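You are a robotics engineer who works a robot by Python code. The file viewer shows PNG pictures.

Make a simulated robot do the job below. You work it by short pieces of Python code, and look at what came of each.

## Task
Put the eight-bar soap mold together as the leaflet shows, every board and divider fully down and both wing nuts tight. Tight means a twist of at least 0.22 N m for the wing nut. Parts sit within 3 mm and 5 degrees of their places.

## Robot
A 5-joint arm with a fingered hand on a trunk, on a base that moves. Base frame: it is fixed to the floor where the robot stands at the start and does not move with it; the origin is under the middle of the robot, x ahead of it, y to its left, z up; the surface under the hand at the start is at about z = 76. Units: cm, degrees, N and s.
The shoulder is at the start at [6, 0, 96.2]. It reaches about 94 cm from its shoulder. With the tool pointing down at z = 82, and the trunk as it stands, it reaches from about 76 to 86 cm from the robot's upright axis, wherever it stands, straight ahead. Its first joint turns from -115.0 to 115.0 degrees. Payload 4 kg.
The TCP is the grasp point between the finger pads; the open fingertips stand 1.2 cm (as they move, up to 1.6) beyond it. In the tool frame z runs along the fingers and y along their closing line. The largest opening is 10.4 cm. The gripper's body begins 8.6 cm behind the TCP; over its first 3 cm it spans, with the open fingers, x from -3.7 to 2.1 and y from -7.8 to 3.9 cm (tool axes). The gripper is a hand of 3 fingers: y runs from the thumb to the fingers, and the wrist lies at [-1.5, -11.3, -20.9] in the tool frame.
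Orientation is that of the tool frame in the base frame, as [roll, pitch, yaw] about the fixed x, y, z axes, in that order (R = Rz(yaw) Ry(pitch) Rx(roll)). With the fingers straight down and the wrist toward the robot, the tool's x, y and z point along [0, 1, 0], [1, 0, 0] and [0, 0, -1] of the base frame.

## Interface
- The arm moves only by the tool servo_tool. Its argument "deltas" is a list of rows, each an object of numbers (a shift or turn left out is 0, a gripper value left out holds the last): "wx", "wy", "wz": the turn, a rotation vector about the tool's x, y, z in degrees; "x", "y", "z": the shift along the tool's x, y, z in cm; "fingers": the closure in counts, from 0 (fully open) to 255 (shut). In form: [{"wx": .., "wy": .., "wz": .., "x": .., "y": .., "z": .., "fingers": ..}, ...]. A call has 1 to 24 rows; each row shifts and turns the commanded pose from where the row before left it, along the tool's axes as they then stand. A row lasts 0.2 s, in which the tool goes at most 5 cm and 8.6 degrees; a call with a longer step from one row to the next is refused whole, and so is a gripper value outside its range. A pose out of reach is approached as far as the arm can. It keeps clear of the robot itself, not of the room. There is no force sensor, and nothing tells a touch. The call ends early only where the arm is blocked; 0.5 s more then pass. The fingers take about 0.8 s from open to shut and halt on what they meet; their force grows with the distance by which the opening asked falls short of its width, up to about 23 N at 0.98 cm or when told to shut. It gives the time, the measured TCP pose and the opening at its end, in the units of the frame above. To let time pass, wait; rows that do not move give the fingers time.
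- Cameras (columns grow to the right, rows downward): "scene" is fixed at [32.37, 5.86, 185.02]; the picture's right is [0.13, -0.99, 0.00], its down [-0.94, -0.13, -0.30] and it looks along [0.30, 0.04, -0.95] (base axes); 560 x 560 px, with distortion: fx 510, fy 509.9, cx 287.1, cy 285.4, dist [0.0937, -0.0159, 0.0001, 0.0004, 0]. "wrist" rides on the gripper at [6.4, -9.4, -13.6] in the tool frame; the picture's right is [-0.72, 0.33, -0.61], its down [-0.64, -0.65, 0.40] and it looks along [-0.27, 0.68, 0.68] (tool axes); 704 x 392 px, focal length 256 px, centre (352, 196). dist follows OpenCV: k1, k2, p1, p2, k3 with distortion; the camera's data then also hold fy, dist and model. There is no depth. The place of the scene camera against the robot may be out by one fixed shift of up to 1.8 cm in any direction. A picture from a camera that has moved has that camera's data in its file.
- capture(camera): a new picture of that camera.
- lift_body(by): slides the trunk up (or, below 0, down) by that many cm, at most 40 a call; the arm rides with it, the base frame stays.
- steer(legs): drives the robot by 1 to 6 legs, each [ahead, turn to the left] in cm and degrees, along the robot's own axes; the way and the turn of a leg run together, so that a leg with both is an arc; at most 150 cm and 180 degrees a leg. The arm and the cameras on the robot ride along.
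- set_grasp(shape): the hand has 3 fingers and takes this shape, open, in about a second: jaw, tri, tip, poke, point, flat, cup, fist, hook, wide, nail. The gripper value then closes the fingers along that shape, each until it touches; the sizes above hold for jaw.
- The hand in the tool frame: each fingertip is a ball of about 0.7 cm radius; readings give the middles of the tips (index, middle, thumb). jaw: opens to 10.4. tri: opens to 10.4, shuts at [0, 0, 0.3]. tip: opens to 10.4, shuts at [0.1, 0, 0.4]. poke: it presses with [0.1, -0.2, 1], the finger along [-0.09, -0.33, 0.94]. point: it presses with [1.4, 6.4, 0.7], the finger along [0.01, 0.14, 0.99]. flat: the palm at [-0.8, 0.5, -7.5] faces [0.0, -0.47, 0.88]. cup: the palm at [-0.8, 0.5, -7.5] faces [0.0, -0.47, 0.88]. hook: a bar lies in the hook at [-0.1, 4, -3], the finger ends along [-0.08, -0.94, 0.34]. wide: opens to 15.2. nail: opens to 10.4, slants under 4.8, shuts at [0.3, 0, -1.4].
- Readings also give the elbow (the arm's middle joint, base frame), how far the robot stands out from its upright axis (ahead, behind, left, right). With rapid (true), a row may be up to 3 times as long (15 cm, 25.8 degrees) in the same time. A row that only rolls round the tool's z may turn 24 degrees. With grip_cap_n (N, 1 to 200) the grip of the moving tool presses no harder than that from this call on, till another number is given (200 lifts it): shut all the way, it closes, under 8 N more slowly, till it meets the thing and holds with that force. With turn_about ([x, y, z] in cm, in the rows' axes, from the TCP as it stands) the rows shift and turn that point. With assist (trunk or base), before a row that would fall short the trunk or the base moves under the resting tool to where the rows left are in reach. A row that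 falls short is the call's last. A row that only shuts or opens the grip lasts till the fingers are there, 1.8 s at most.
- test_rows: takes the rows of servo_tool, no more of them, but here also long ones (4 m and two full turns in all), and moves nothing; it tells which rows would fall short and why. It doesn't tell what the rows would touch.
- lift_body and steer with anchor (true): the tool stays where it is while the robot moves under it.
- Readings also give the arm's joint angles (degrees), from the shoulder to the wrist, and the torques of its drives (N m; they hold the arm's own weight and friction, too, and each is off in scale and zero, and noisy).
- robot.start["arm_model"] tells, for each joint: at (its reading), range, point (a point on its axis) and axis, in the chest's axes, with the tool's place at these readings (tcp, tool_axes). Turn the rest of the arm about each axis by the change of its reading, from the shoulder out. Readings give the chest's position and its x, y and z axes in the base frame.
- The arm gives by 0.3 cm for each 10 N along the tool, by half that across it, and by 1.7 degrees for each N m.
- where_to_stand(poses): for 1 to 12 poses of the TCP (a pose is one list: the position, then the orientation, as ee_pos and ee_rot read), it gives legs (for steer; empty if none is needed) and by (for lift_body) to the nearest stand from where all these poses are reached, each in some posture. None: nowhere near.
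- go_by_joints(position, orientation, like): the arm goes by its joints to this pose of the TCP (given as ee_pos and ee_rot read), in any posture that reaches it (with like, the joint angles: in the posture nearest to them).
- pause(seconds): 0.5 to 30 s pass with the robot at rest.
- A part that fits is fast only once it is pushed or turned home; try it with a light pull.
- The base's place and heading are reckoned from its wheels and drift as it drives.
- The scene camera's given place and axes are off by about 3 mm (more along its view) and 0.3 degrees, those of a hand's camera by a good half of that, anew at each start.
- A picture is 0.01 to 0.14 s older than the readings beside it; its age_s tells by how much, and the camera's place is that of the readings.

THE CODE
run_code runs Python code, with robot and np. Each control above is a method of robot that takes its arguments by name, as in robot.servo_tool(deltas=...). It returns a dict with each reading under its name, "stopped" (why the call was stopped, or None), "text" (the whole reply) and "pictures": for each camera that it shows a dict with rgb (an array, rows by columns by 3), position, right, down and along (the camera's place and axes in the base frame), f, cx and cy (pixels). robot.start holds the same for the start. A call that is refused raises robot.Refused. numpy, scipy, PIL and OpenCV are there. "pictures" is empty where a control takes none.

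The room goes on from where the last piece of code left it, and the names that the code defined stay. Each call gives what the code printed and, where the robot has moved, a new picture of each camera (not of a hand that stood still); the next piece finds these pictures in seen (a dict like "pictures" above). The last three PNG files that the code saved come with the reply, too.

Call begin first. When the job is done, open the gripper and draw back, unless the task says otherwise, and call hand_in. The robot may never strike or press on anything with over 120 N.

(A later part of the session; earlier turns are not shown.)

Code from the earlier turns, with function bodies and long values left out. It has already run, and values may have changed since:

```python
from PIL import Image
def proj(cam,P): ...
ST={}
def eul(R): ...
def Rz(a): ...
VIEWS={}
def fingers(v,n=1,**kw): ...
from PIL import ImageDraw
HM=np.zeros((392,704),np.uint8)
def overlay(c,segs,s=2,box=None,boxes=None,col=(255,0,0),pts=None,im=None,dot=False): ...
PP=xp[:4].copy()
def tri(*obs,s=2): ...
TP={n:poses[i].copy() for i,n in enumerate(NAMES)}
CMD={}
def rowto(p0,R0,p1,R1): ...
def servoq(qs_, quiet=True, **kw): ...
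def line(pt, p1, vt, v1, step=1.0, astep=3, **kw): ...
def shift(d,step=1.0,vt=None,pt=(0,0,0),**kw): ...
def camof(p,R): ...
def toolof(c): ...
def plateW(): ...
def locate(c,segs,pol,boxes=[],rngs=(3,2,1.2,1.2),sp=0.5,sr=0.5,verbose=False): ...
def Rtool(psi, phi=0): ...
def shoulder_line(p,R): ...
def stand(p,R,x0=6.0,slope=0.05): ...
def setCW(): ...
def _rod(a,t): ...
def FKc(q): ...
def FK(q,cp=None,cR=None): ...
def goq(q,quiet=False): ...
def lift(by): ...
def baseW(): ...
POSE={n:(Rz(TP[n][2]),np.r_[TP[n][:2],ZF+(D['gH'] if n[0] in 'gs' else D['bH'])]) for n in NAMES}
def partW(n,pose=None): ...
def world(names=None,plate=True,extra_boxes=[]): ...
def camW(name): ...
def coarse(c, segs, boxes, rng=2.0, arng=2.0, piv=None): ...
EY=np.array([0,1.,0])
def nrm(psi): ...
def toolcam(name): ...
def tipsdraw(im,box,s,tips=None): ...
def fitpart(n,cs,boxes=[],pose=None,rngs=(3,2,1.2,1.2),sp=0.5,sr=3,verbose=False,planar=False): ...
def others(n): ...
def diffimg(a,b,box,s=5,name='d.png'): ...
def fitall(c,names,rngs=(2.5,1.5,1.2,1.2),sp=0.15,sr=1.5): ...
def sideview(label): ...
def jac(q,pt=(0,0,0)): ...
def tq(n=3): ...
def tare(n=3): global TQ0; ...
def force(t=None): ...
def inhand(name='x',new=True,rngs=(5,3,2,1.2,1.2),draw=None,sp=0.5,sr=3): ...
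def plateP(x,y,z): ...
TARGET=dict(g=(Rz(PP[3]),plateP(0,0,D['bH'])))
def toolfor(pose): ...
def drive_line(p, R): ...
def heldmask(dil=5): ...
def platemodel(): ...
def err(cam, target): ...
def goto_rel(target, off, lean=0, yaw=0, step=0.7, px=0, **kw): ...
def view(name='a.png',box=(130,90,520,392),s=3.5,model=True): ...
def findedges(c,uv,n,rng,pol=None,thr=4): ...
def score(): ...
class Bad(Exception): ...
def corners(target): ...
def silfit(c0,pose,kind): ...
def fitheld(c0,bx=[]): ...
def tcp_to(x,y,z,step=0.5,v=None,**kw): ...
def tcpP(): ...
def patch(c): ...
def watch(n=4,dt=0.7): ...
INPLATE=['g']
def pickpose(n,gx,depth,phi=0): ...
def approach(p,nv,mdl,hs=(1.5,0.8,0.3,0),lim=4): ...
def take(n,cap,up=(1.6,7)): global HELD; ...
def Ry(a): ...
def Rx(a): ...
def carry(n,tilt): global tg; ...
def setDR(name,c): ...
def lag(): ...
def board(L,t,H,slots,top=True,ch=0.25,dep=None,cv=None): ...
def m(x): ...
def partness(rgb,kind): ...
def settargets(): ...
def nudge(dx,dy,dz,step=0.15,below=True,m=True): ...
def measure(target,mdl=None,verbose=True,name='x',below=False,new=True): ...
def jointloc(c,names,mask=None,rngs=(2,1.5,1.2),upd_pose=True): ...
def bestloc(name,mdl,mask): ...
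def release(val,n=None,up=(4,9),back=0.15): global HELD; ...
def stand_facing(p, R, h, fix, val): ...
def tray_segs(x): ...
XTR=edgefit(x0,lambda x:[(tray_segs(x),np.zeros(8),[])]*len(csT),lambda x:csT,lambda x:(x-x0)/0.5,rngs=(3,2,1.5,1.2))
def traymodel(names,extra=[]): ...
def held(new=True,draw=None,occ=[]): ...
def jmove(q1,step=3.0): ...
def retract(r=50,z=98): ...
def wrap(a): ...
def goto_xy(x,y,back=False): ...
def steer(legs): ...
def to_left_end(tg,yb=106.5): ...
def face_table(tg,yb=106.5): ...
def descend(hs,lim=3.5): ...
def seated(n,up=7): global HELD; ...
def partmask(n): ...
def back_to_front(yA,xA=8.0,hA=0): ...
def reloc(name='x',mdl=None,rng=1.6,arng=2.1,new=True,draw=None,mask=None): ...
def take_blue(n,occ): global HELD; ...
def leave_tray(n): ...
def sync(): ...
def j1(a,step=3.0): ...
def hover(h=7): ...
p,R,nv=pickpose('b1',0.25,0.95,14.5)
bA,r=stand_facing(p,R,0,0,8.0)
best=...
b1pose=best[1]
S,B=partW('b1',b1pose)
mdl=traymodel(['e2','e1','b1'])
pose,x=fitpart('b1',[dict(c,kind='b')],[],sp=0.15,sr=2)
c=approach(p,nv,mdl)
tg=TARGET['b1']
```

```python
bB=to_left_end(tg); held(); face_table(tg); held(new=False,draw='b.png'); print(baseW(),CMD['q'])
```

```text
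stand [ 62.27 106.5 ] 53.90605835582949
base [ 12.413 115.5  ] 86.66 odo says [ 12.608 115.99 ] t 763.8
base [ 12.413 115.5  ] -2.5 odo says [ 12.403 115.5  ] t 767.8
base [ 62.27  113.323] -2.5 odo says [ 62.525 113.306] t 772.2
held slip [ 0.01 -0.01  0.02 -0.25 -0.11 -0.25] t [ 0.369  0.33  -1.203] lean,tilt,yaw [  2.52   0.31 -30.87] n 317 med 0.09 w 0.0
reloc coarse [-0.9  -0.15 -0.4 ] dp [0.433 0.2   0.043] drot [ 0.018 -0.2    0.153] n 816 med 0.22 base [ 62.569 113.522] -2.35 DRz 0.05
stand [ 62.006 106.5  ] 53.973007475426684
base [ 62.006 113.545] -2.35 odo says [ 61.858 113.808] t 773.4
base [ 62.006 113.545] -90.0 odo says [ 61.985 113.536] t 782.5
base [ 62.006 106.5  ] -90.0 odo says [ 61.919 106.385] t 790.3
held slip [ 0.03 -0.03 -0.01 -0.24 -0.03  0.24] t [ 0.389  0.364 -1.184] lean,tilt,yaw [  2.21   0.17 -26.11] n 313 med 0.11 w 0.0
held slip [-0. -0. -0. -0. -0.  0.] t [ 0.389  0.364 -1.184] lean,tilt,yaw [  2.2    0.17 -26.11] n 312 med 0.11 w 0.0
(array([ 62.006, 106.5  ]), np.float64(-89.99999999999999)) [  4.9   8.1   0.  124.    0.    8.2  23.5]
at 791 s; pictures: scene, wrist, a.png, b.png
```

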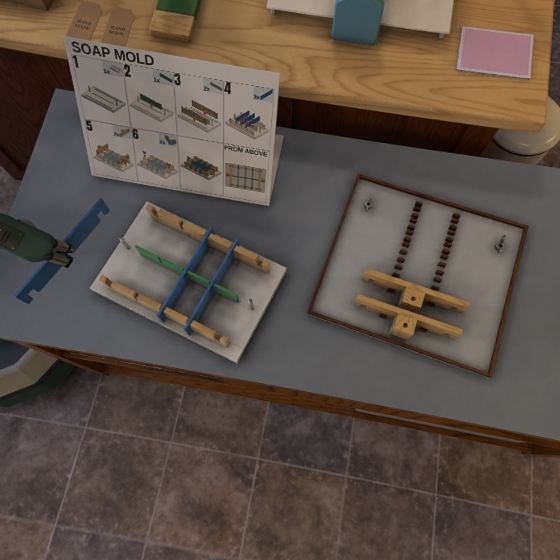

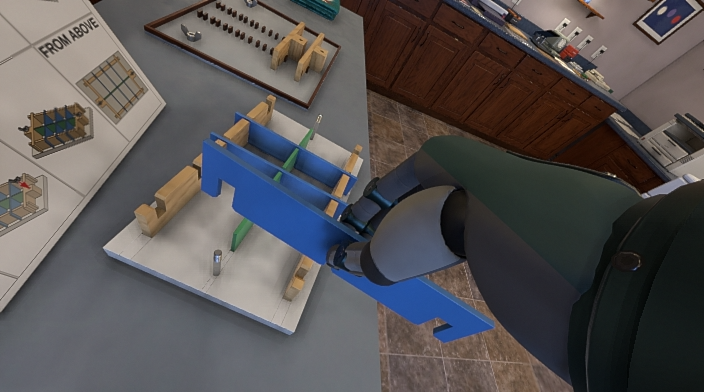

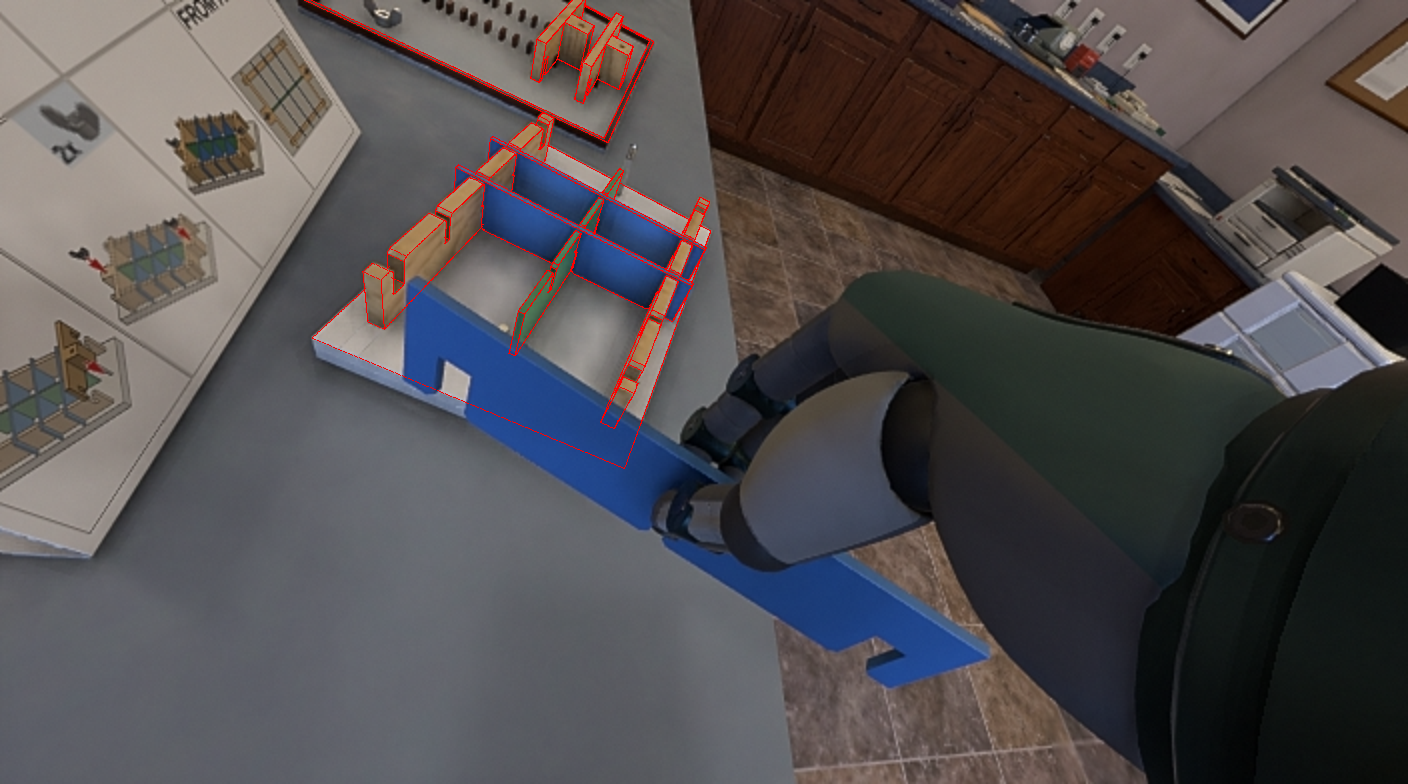

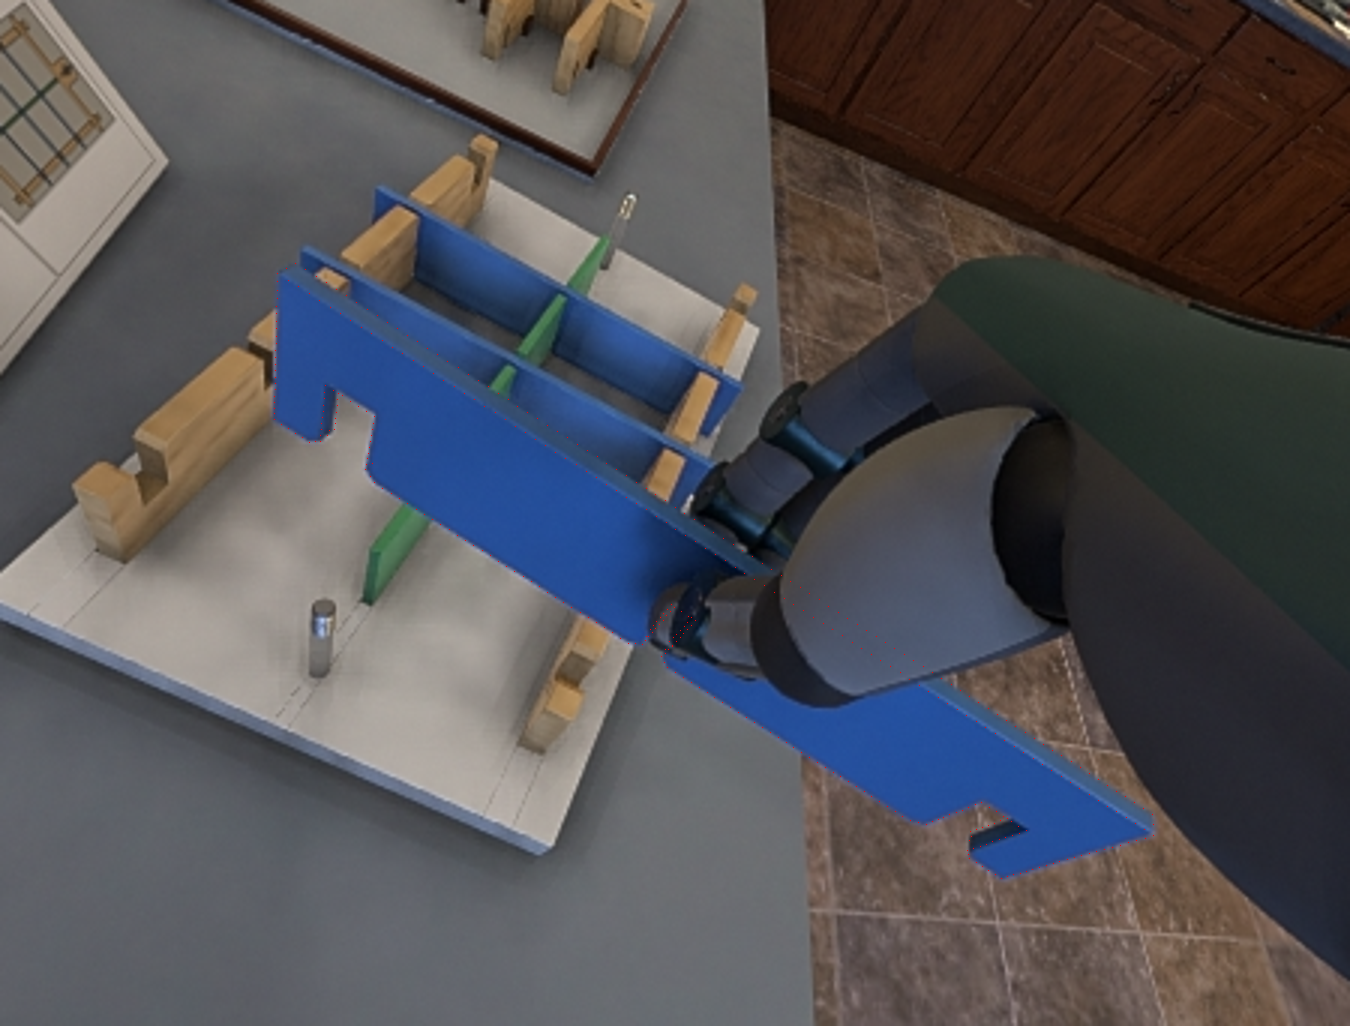

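```python
c=reloc(new=False,mdl=platemodel(),mask=heldmask(),rng=1.6,arng=1.4); hover(); view()
```

```text
reloc coarse [-0.35  0.05 -0.1 ] dp [ 0.385 -0.04   0.199] drot [ 0.188 -0.173  0.297] n 584 med 0.132 base [ 62.099 106.467] -89.7 DRz -0.01
[ -1.153  30.58    0.    101.6     0.      5.98   22.626]
held slip [ 0.    0.02  0.01 -0.15 -0.01  0.05] t [ 0.395  0.347 -1.193] lean,tilt,yaw [ -0.15  -0.07 -19.05] n 315 med 0.11 w 0.0
reloc coarse [ 0.  -0.2  0. ] dp [0.047 0.127 0.005] drot [ 0.227 -0.229 -0.23 ] n 480 med 0.142 base [ 62.422 106.611] -89.93 DRz 0.10
bottom [ 0.002  0.108 11.001] rot [ 0.184 -0.291 -0.175] | slip [-0.  0.  0. -0. -0.  0.] n 314 492 med 0.11 0.13 tool d [-0.02 -0.05 -0.01]
   corners +x [ 0.002  0.074 11.057]  -x [ 0.002  0.142 10.945]
(array([ 62.17 , 106.611]), np.float64(54.12709121283733))
bottom [-0.028  0.005  6.978] rot [0.121 0.073 0.383] | slip [-0.01 -0.    0.01  0.11 -0.08  0.02] n 309 584 med 0.15 0.10 tool d [-0.03 -0.06 -0.04]
   corners +x [-0.028  0.08   6.964]  -x [-0.028 -0.069  6.992]
at 796 s; pictures: scene, wrist, a.png
```

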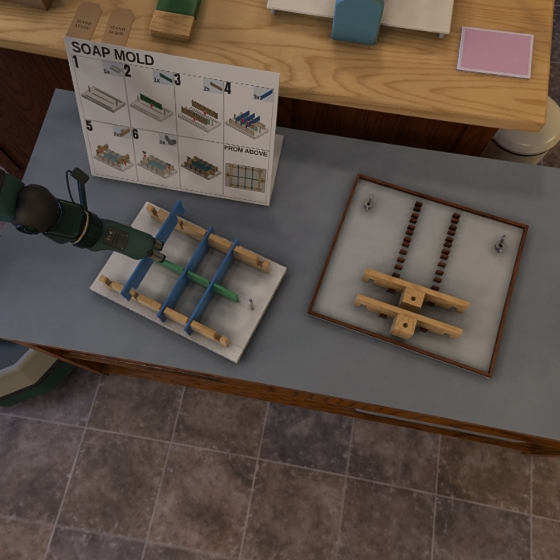

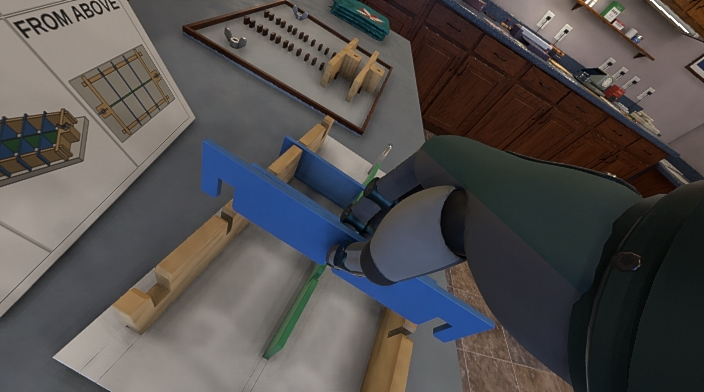

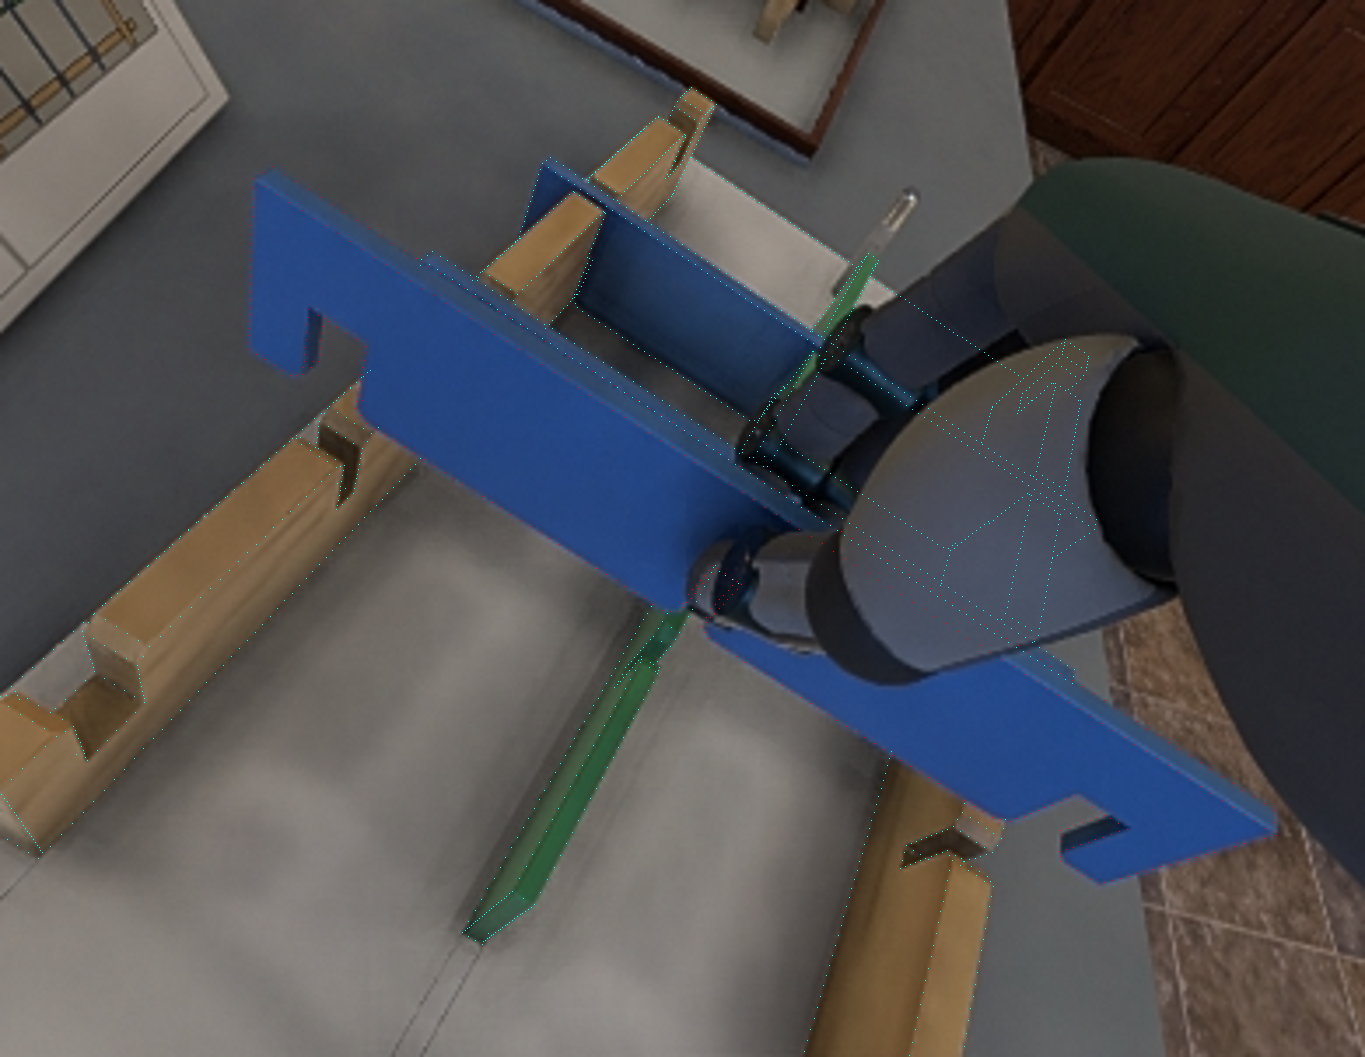

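```python
tare(2); descend((5.4,4.5,3.5,3.0)); view()
```

```text
bottom [ 0.066 -0.059  5.417] rot [-0.184 -0.108 -0.033] | slip [ 0.03 -0.01 -0.02  0.05  0.2  -0.12] n 315 616 med 0.12 0.11 tool d [ 0.02 -0.1  -0.01]
   corners +x [ 0.066 -0.065  5.438]  -x [ 0.066 -0.052  5.396]
   F [ 0.168 -0.344 -0.431]
bottom [-0.017 -0.036  4.529] rot [-0.231 -0.092 -0.044] | slip [-0.    0.01  0.01 -0.04 -0.02  0.01] n 315 628 med 0.11 0.10 tool d [-0.   -0.12  0.01]
   corners +x [-0.017 -0.044  4.547]  -x [-0.017 -0.027  4.511]
   F [ 0.464 -0.817 -0.985]
bottom [-0.025  0.011  3.468] rot [0.236 0.041 0.046] | slip [-0.01 -0.   -0.01 -0.04 -0.04  0.04] n 301 612 med 0.10 0.11 tool d [-0.01 -0.12 -0.01]
   corners +x [-0.025  0.02   3.46 ]  -x [-0.025  0.002  3.476]
   F [ 0.283 -0.824 -0.856]
bottom [-0.006 -0.029  3.048] rot [-0.305 -0.222  0.077] | slip [-0.02  0.    0.   -0.08 -0.08  0.07] n 293 634 med 0.08 0.11 tool d [-0.01 -0.13  0.03]
   corners +x [-0.007 -0.014  3.091]  -x [-0.006 -0.044  3.005]
   F [ 0.516 -1.263 -1.387]
at 803 s; pictures: scene, wrist, a.png
```

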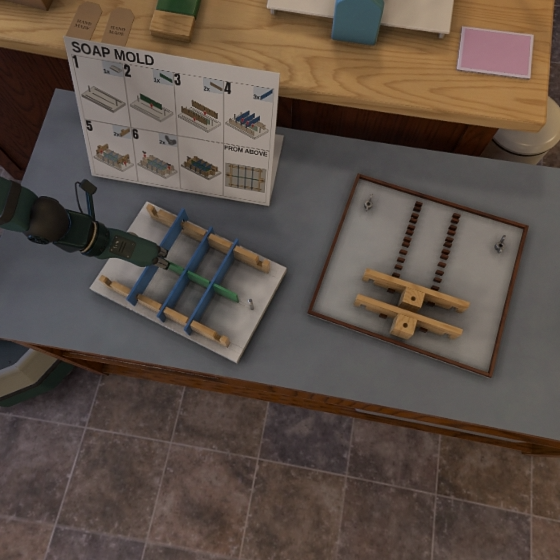

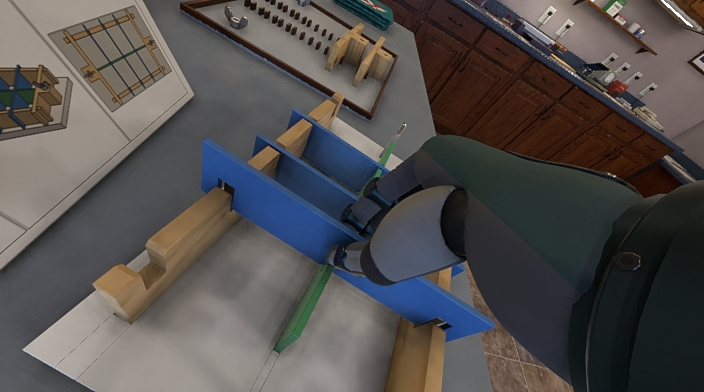

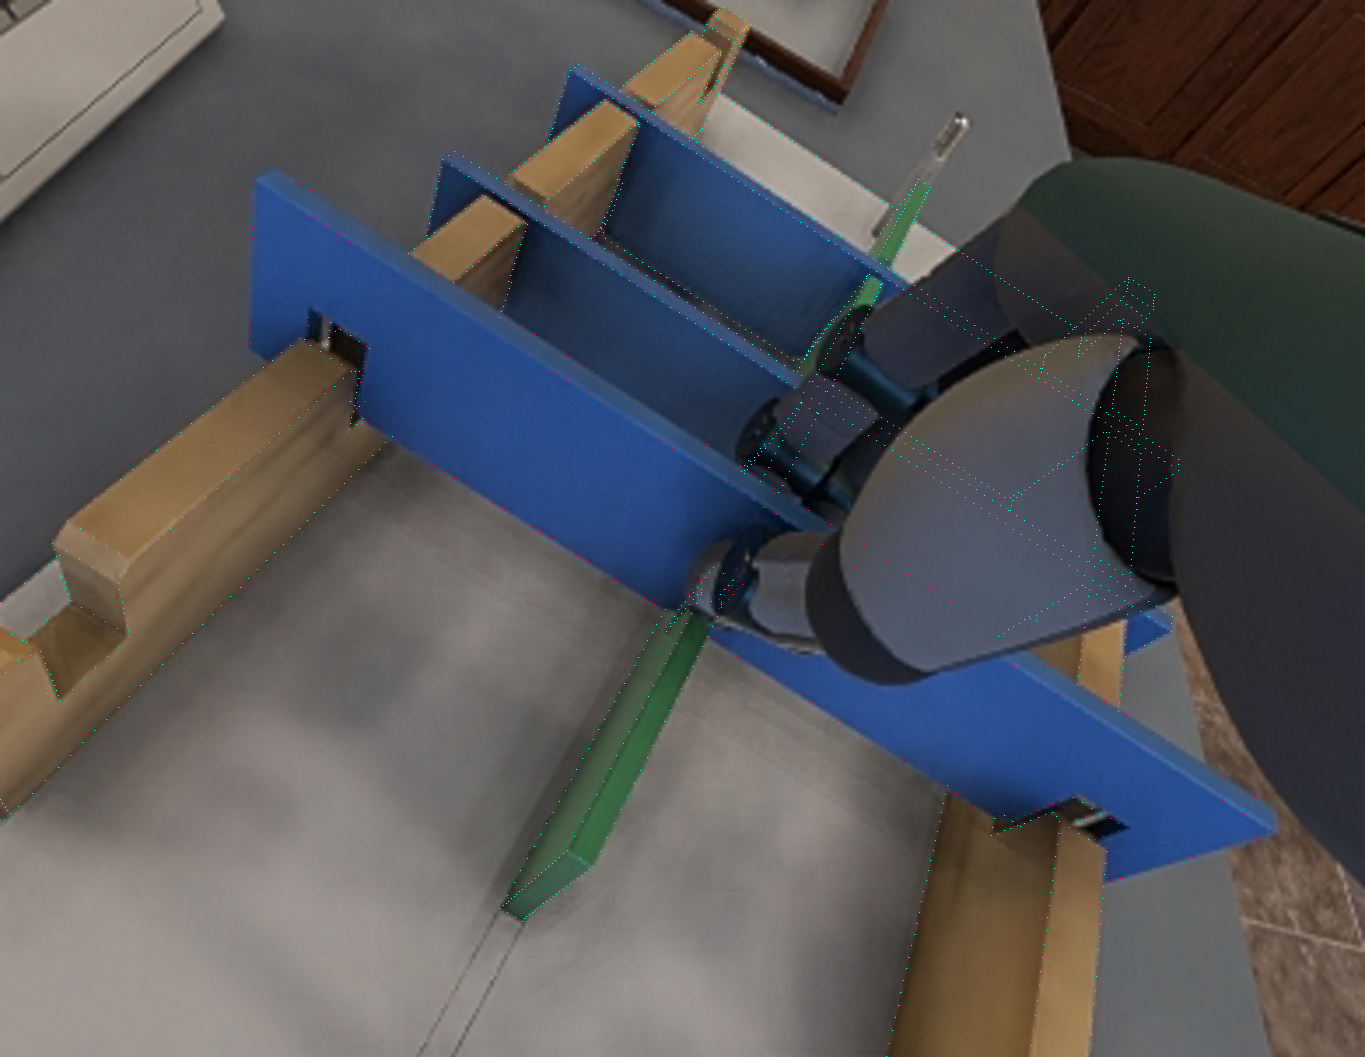

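```python
descend((2.8,2.62),lim=4.5); view()
```

```text
bottom [0.017 0.015 2.751] rot [ 0.118 -0.17  -0.061] | slip [ 0.01 -0.01 -0.01 -0.    0.02 -0.04] n 288 650 med 0.07 0.12 tool d [ 0.   -0.12 -0.01]
   corners +x [0.017 0.003 2.784]  -x [0.017 0.027 2.718]
   F [ 0.386 -0.713  0.262]
bottom [0.014 0.021 2.744] rot [ 0.181 -0.204 -0.082] | slip [-0.   -0.01  0.    0.07 -0.02 -0.02] n 285 648 med 0.07 0.11 tool d [ 0.01 -0.1   0.11]
   corners +x [0.014 0.005 2.784]  -x [0.014 0.037 2.705]
   F [ 0.241 -0.572  2.178]
at 805 s; pictures: scene, wrist, a.png
```

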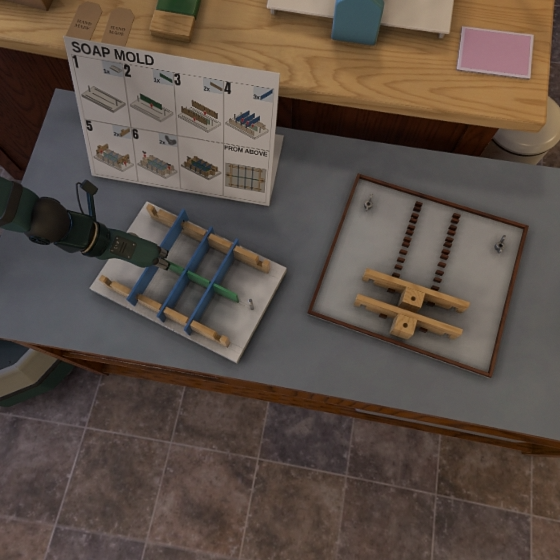

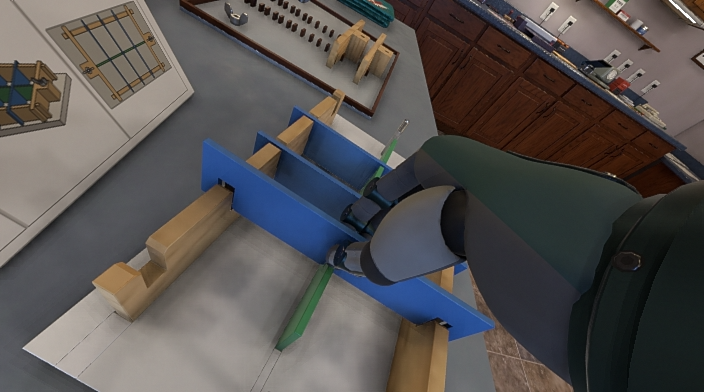

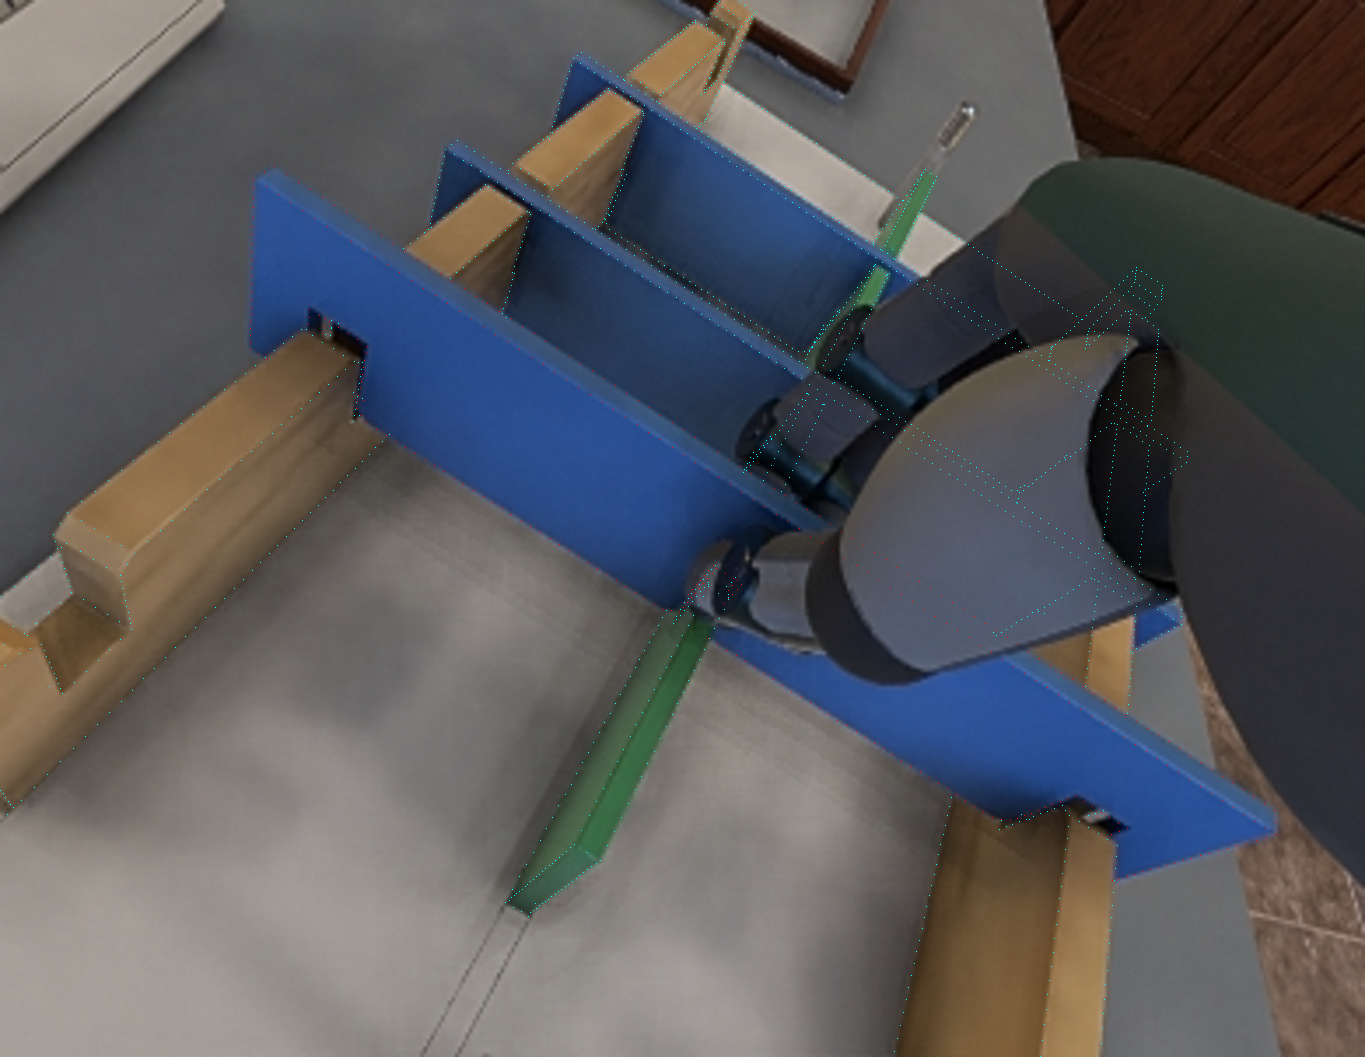

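```python
shift([0,0,0.2],vt=EY); fingers(236,3,grip_cap_n=200); fingers(215,2); print(seated('b1'))
```

```text
reloc coarse [-0.05 -0.05  0.  ] dp [-0.025 -0.05  -0.06 ] drot [ 0.219 -0.061  0.341] n 553 med 0.136 base [ 61.987 106.536] -89.59 DRz 0.07
b1 against its place [ 0.037 -0.068 -0.096 -0.572  0.606 -0.401] 226 0.058069161138037194
[ 0.037 -0.068 -0.096 -0.572  0.606 -0.401]
at 810 s; pictures: scene, wrist, a.png
```

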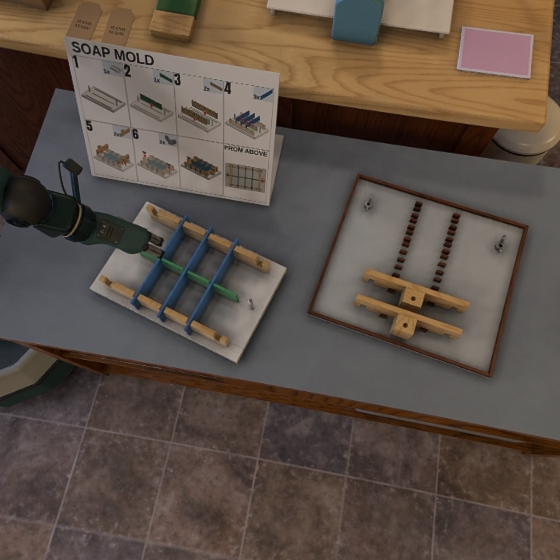

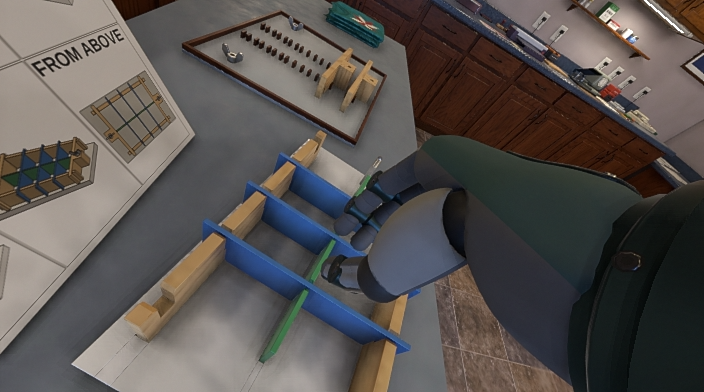

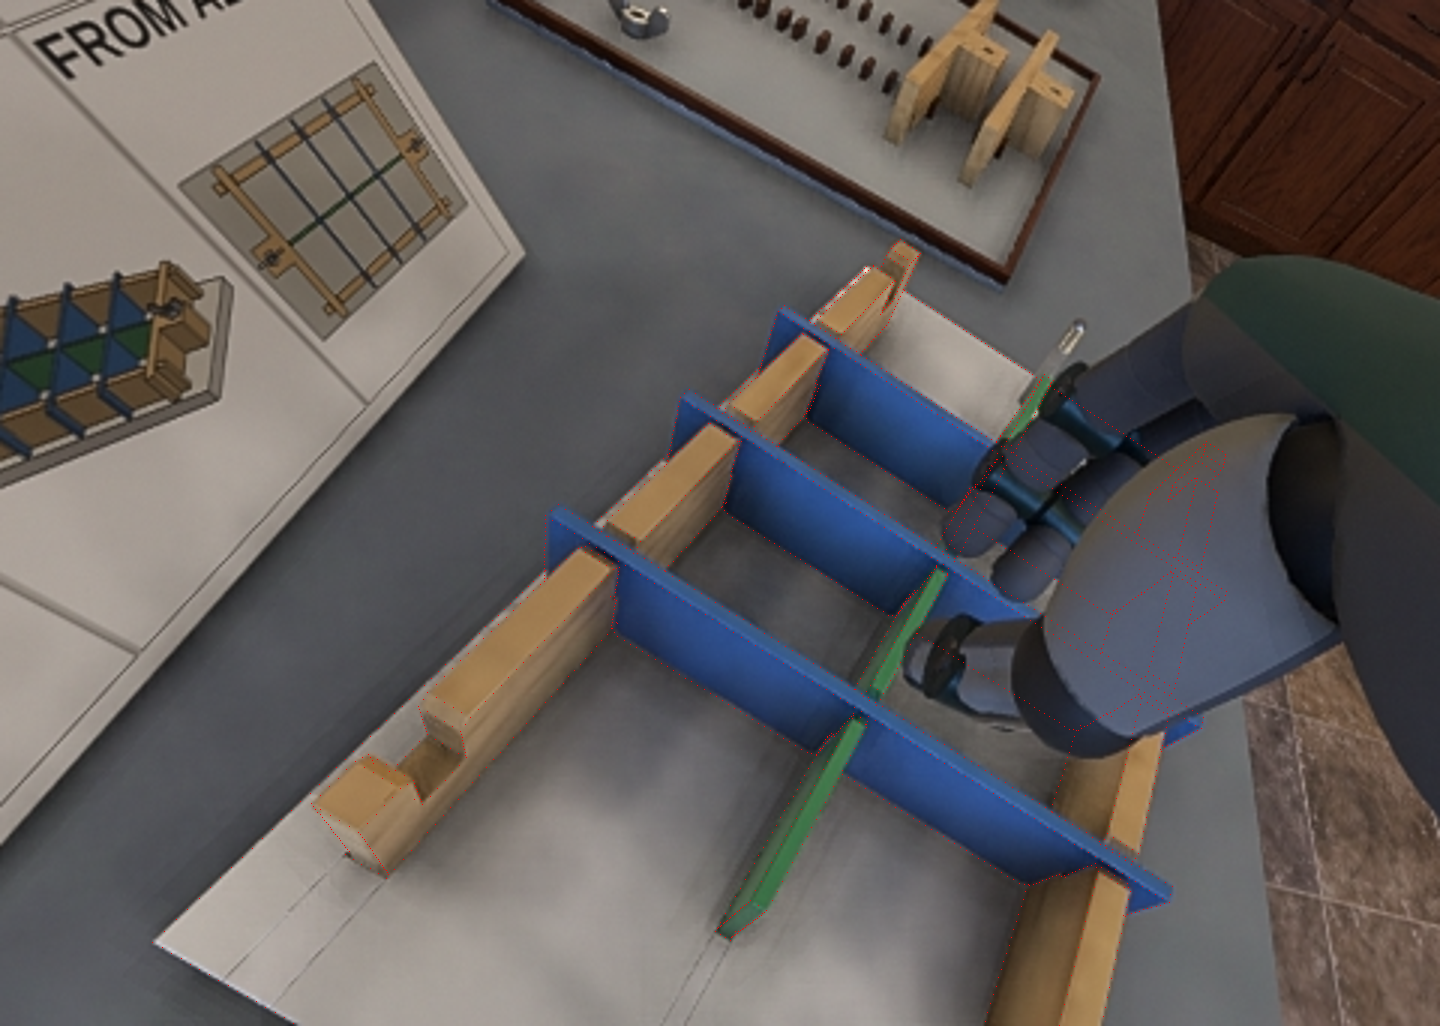

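```python
nv=nrm(PP[3]+180)
for i,(x,y,z) in enumerate([(16,1,13),(20,2.5,11),(21,8,10),(24,3,9)]):
    line([0,0,0],plateP(x,y,z),EY,nv,step=1.5)
    c=reloc(name='sl%d'%i,mdl=platemodel(),rng=0.4,arng=0.7,mask=HM); c=jointloc(c,INPLATE,HM); VIEWS['sl%d'%i]['loc']=c; print(CMD['q'])
ims=[]
for i in range(4):
    c=VIEWS['sl%d'%i]['loc']; u,v=proj(c,plateP(15.45,0,3)[None])[0]; u,v=int(u),int(v)
    box=(max(0,u-50),max(0,min(v-60,392-120)),max(0,u-50)+100,max(0,min(v-60,392-120))+120); print(box)
    a=np.linspace(0,2*np.pi,25); sg=[]
    for z in (0,6.05): 
        P=np.array([plateP(15.45+0.4*np.cos(t),0.4*np.sin(t),z) for t in a]); sg+=[[P[k],P[k+1]] for k in range(24)]
    ims.append(np.array(overlay(c,np.array(sg),6,box=box,dot=True)))
Image.fromarray(np.vstack([np.hstack(ims[:2]),np.hstack(ims[2:])])).save('a.png')
```

```text
reloc coarse [0.1  0.05 0.  ] dp [ 0.093 -0.018 -0.061] drot [0.07  0.328 0.039] n 631 med 0.13 base [ 62.039 106.513] -89.55 DRz -0.04
[ -3.469  21.079   0.    121.075   0.     -2.971  29.252]
reloc coarse [ 0.15 -0.25  0.  ] dp [-0.057  0.03   0.079] drot [0.093 0.213 0.136] n 621 med 0.1 base [ 61.85  106.527] -89.42 DRz -0.01
[ -3.565  18.66    0.    129.89    0.     -9.416  29.431]
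reloc coarse [-0.05 -0.15  0.  ] dp [ 0.091 -0.014 -0.005] drot [-0.019 -0.156 -0.305] n 779 med 0.095 base [ 62.222 106.522] -89.72 DRz -0.00
[  1.726  16.795   0.    134.3     0.    -10.338  22.7  ]
reloc coarse [ 0.05  0.1  -0.2 ] dp [-0.12  -0.056 -0.051] drot [ 0.331 -0.148 -0.016] n 616 med 0.109 base [ 62.116 106.468] -89.74 DRz 0.16
[ -4.84   17.881   0.    137.626   0.    -16.796  30.898]
(254, 223, 354, 343)
(262, 175, 362, 295)
(218, 131, 318, 251)
(279, 135, 379, 255)
at 818 s; pictures: scene, wrist, a.png
```

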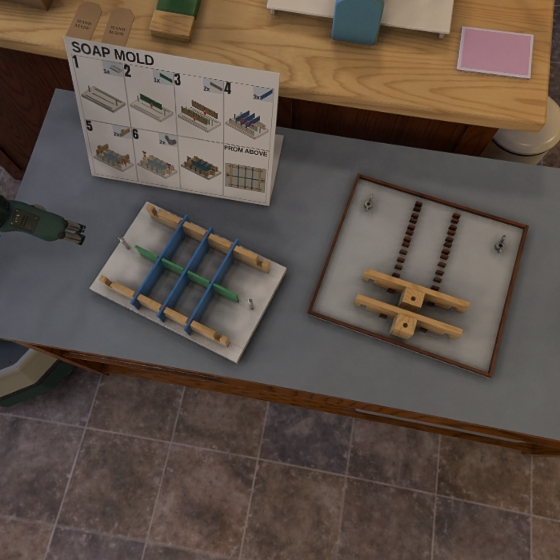

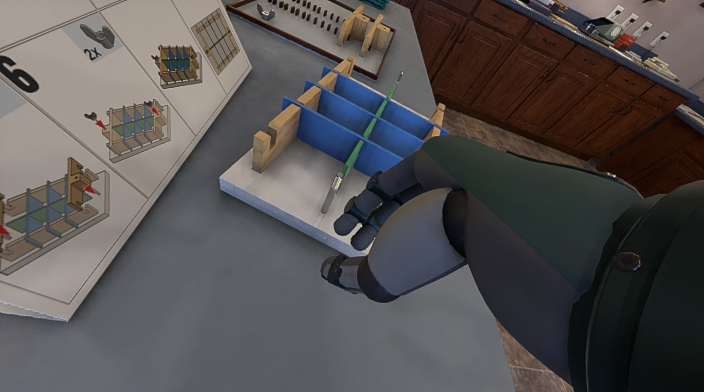

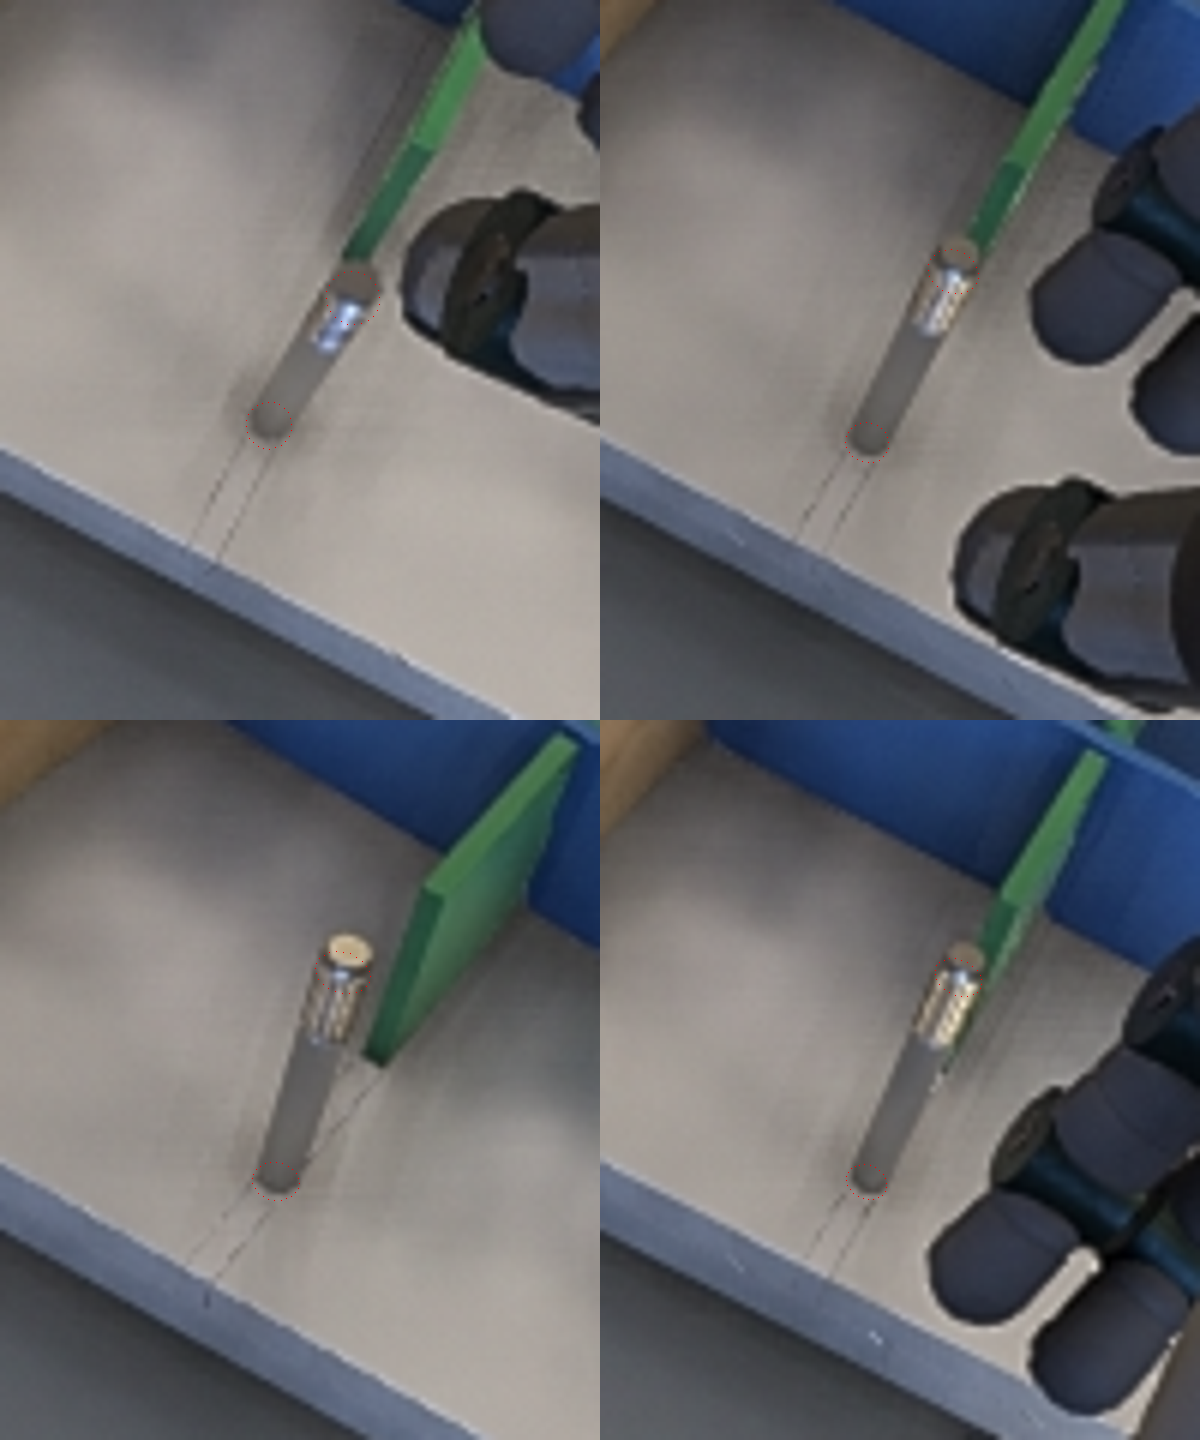

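```python
bx=[(254,223),(262,175),(218,131),(279,135)]; pt=[(356,281),(358,252),(350,230),(364,236)]
P,e=tri(*[(VIEWS['sl%d'%i]['loc'],pt[i][0]+6*bx[i][0],pt[i][1]+6*bx[i][1]) for i in range(4)],s=6)
def toPlate(P): return Rz(PP[3]).T@(P-PP[:3])
print(P,toPlate(P),e)
print([k for k in VIEWS])
ims=[VIEWS[k]['rgb'] for k in ['nut1','nut2','nut3','nut4']]
Image.fromarray(np.vstack([np.hstack(ims[:2]),np.hstack(ims[2:])])).save('a.png')
```

```text
[69.501 45.901 84.783] [15.358 -0.06   6.437] 0.03857346688195602
['leaf1', 'leaf2', 'p0', 'p1', 'p2', 'p3', 'p4', 'p5', 'p6', 't1', 't2', 't3', 't7', 't5', 't6', 't4', 'x', 'press', 'sx', 'w', 'room1', 'nut1', 'nut2', 'nut3', 'nut4', 'sl0', 'sl1', 'sl2', 'sl3']
at 818 s; pictures: a.png
```

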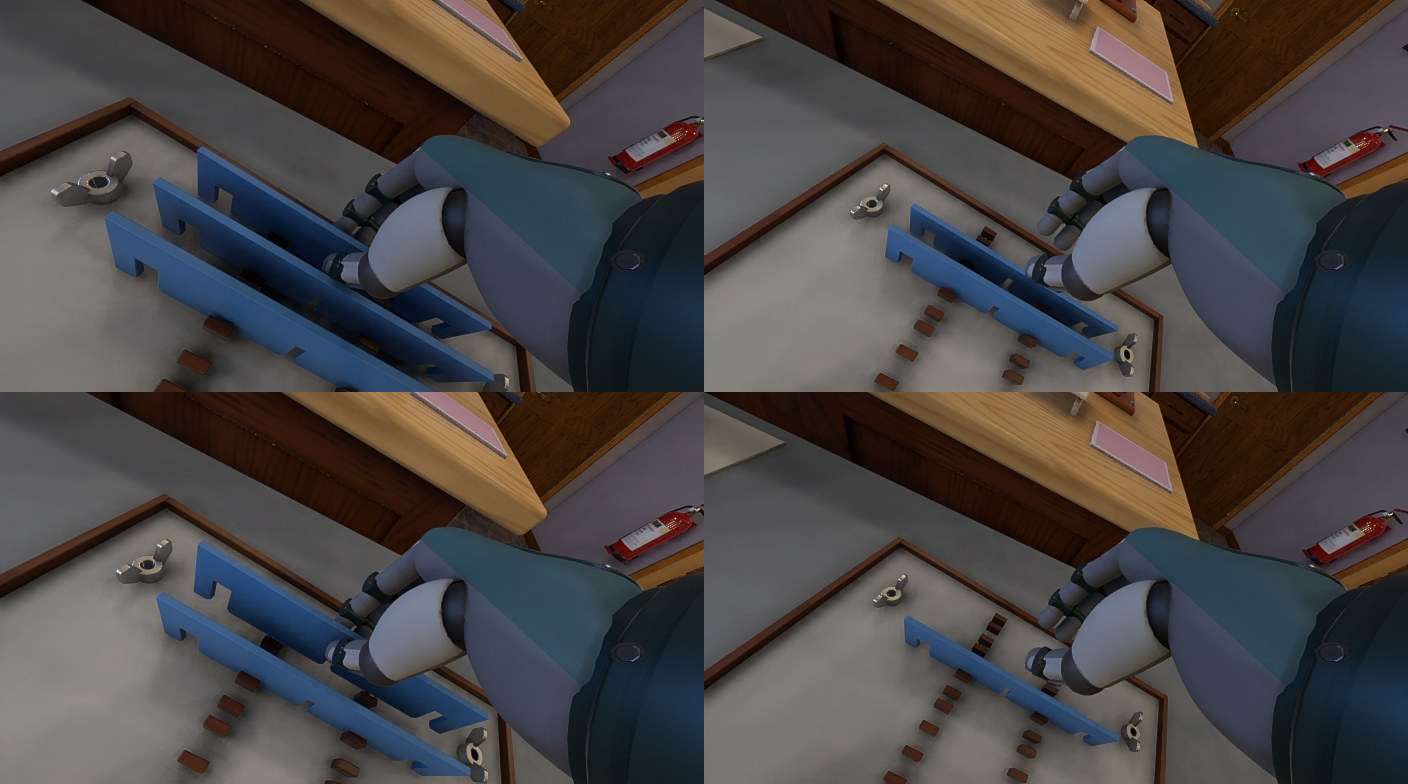

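```python
STUD={'L':np.array([15.36,-0.05,6.44])}
def floormap(cs,x0=-80,x1=140,y0=-220,y1=160,res=0.5,z=0):
    X,Y=np.meshgrid(np.arange(x1,x0,-res),np.arange(y1,y0,-res),indexing='ij'); P=np.stack([X,Y,np.full_like(X,z)],-1).reshape(-1,3)
    out=np.zeros((len(P),3),np.uint8)
    for c in cs:
        uv=proj(c,P); ok=((P-c['position'])@c['along']>5)&(uv[:,0]>0)&(uv[:,0]<703)&(uv[:,1]>0)&(uv[:,1]<391)
        i=np.rint(uv[ok]).astype(int); m=~(HM[i[:,1],i[:,0]]>0); idx=np.where(ok)[0][m]; out[idx]=c['rgb'][i[m,1],i[m,0]]
    im=Image.fromarray(np.clip(out.reshape(X.shape+(3,))*1.6,0,255).astype(np.uint8)).resize((X.shape[1]*2,X.shape[0]*2)); d=ImageDraw.Draw(im)
    f=lambda x,y:((y1-y)/res*2,(x1-x)/res*2)
    for x in range(-50,150,50):
        for y in range(-200,200,50): u,v=f(x,y); d.text((u,v),'+%d,%d'%(x,y),fill=(255,255,0))
    u,v=f(8,-80); r=33/res*2; d.ellipse((u-r,v-r,u+r,v+r),outline=(0,255,0))
    return im
floormap([VIEWS['sl0']['loc'],VIEWS['sl2']['loc']]).save('a.png')
```

```text
at 818 s; pictures: a.png
```

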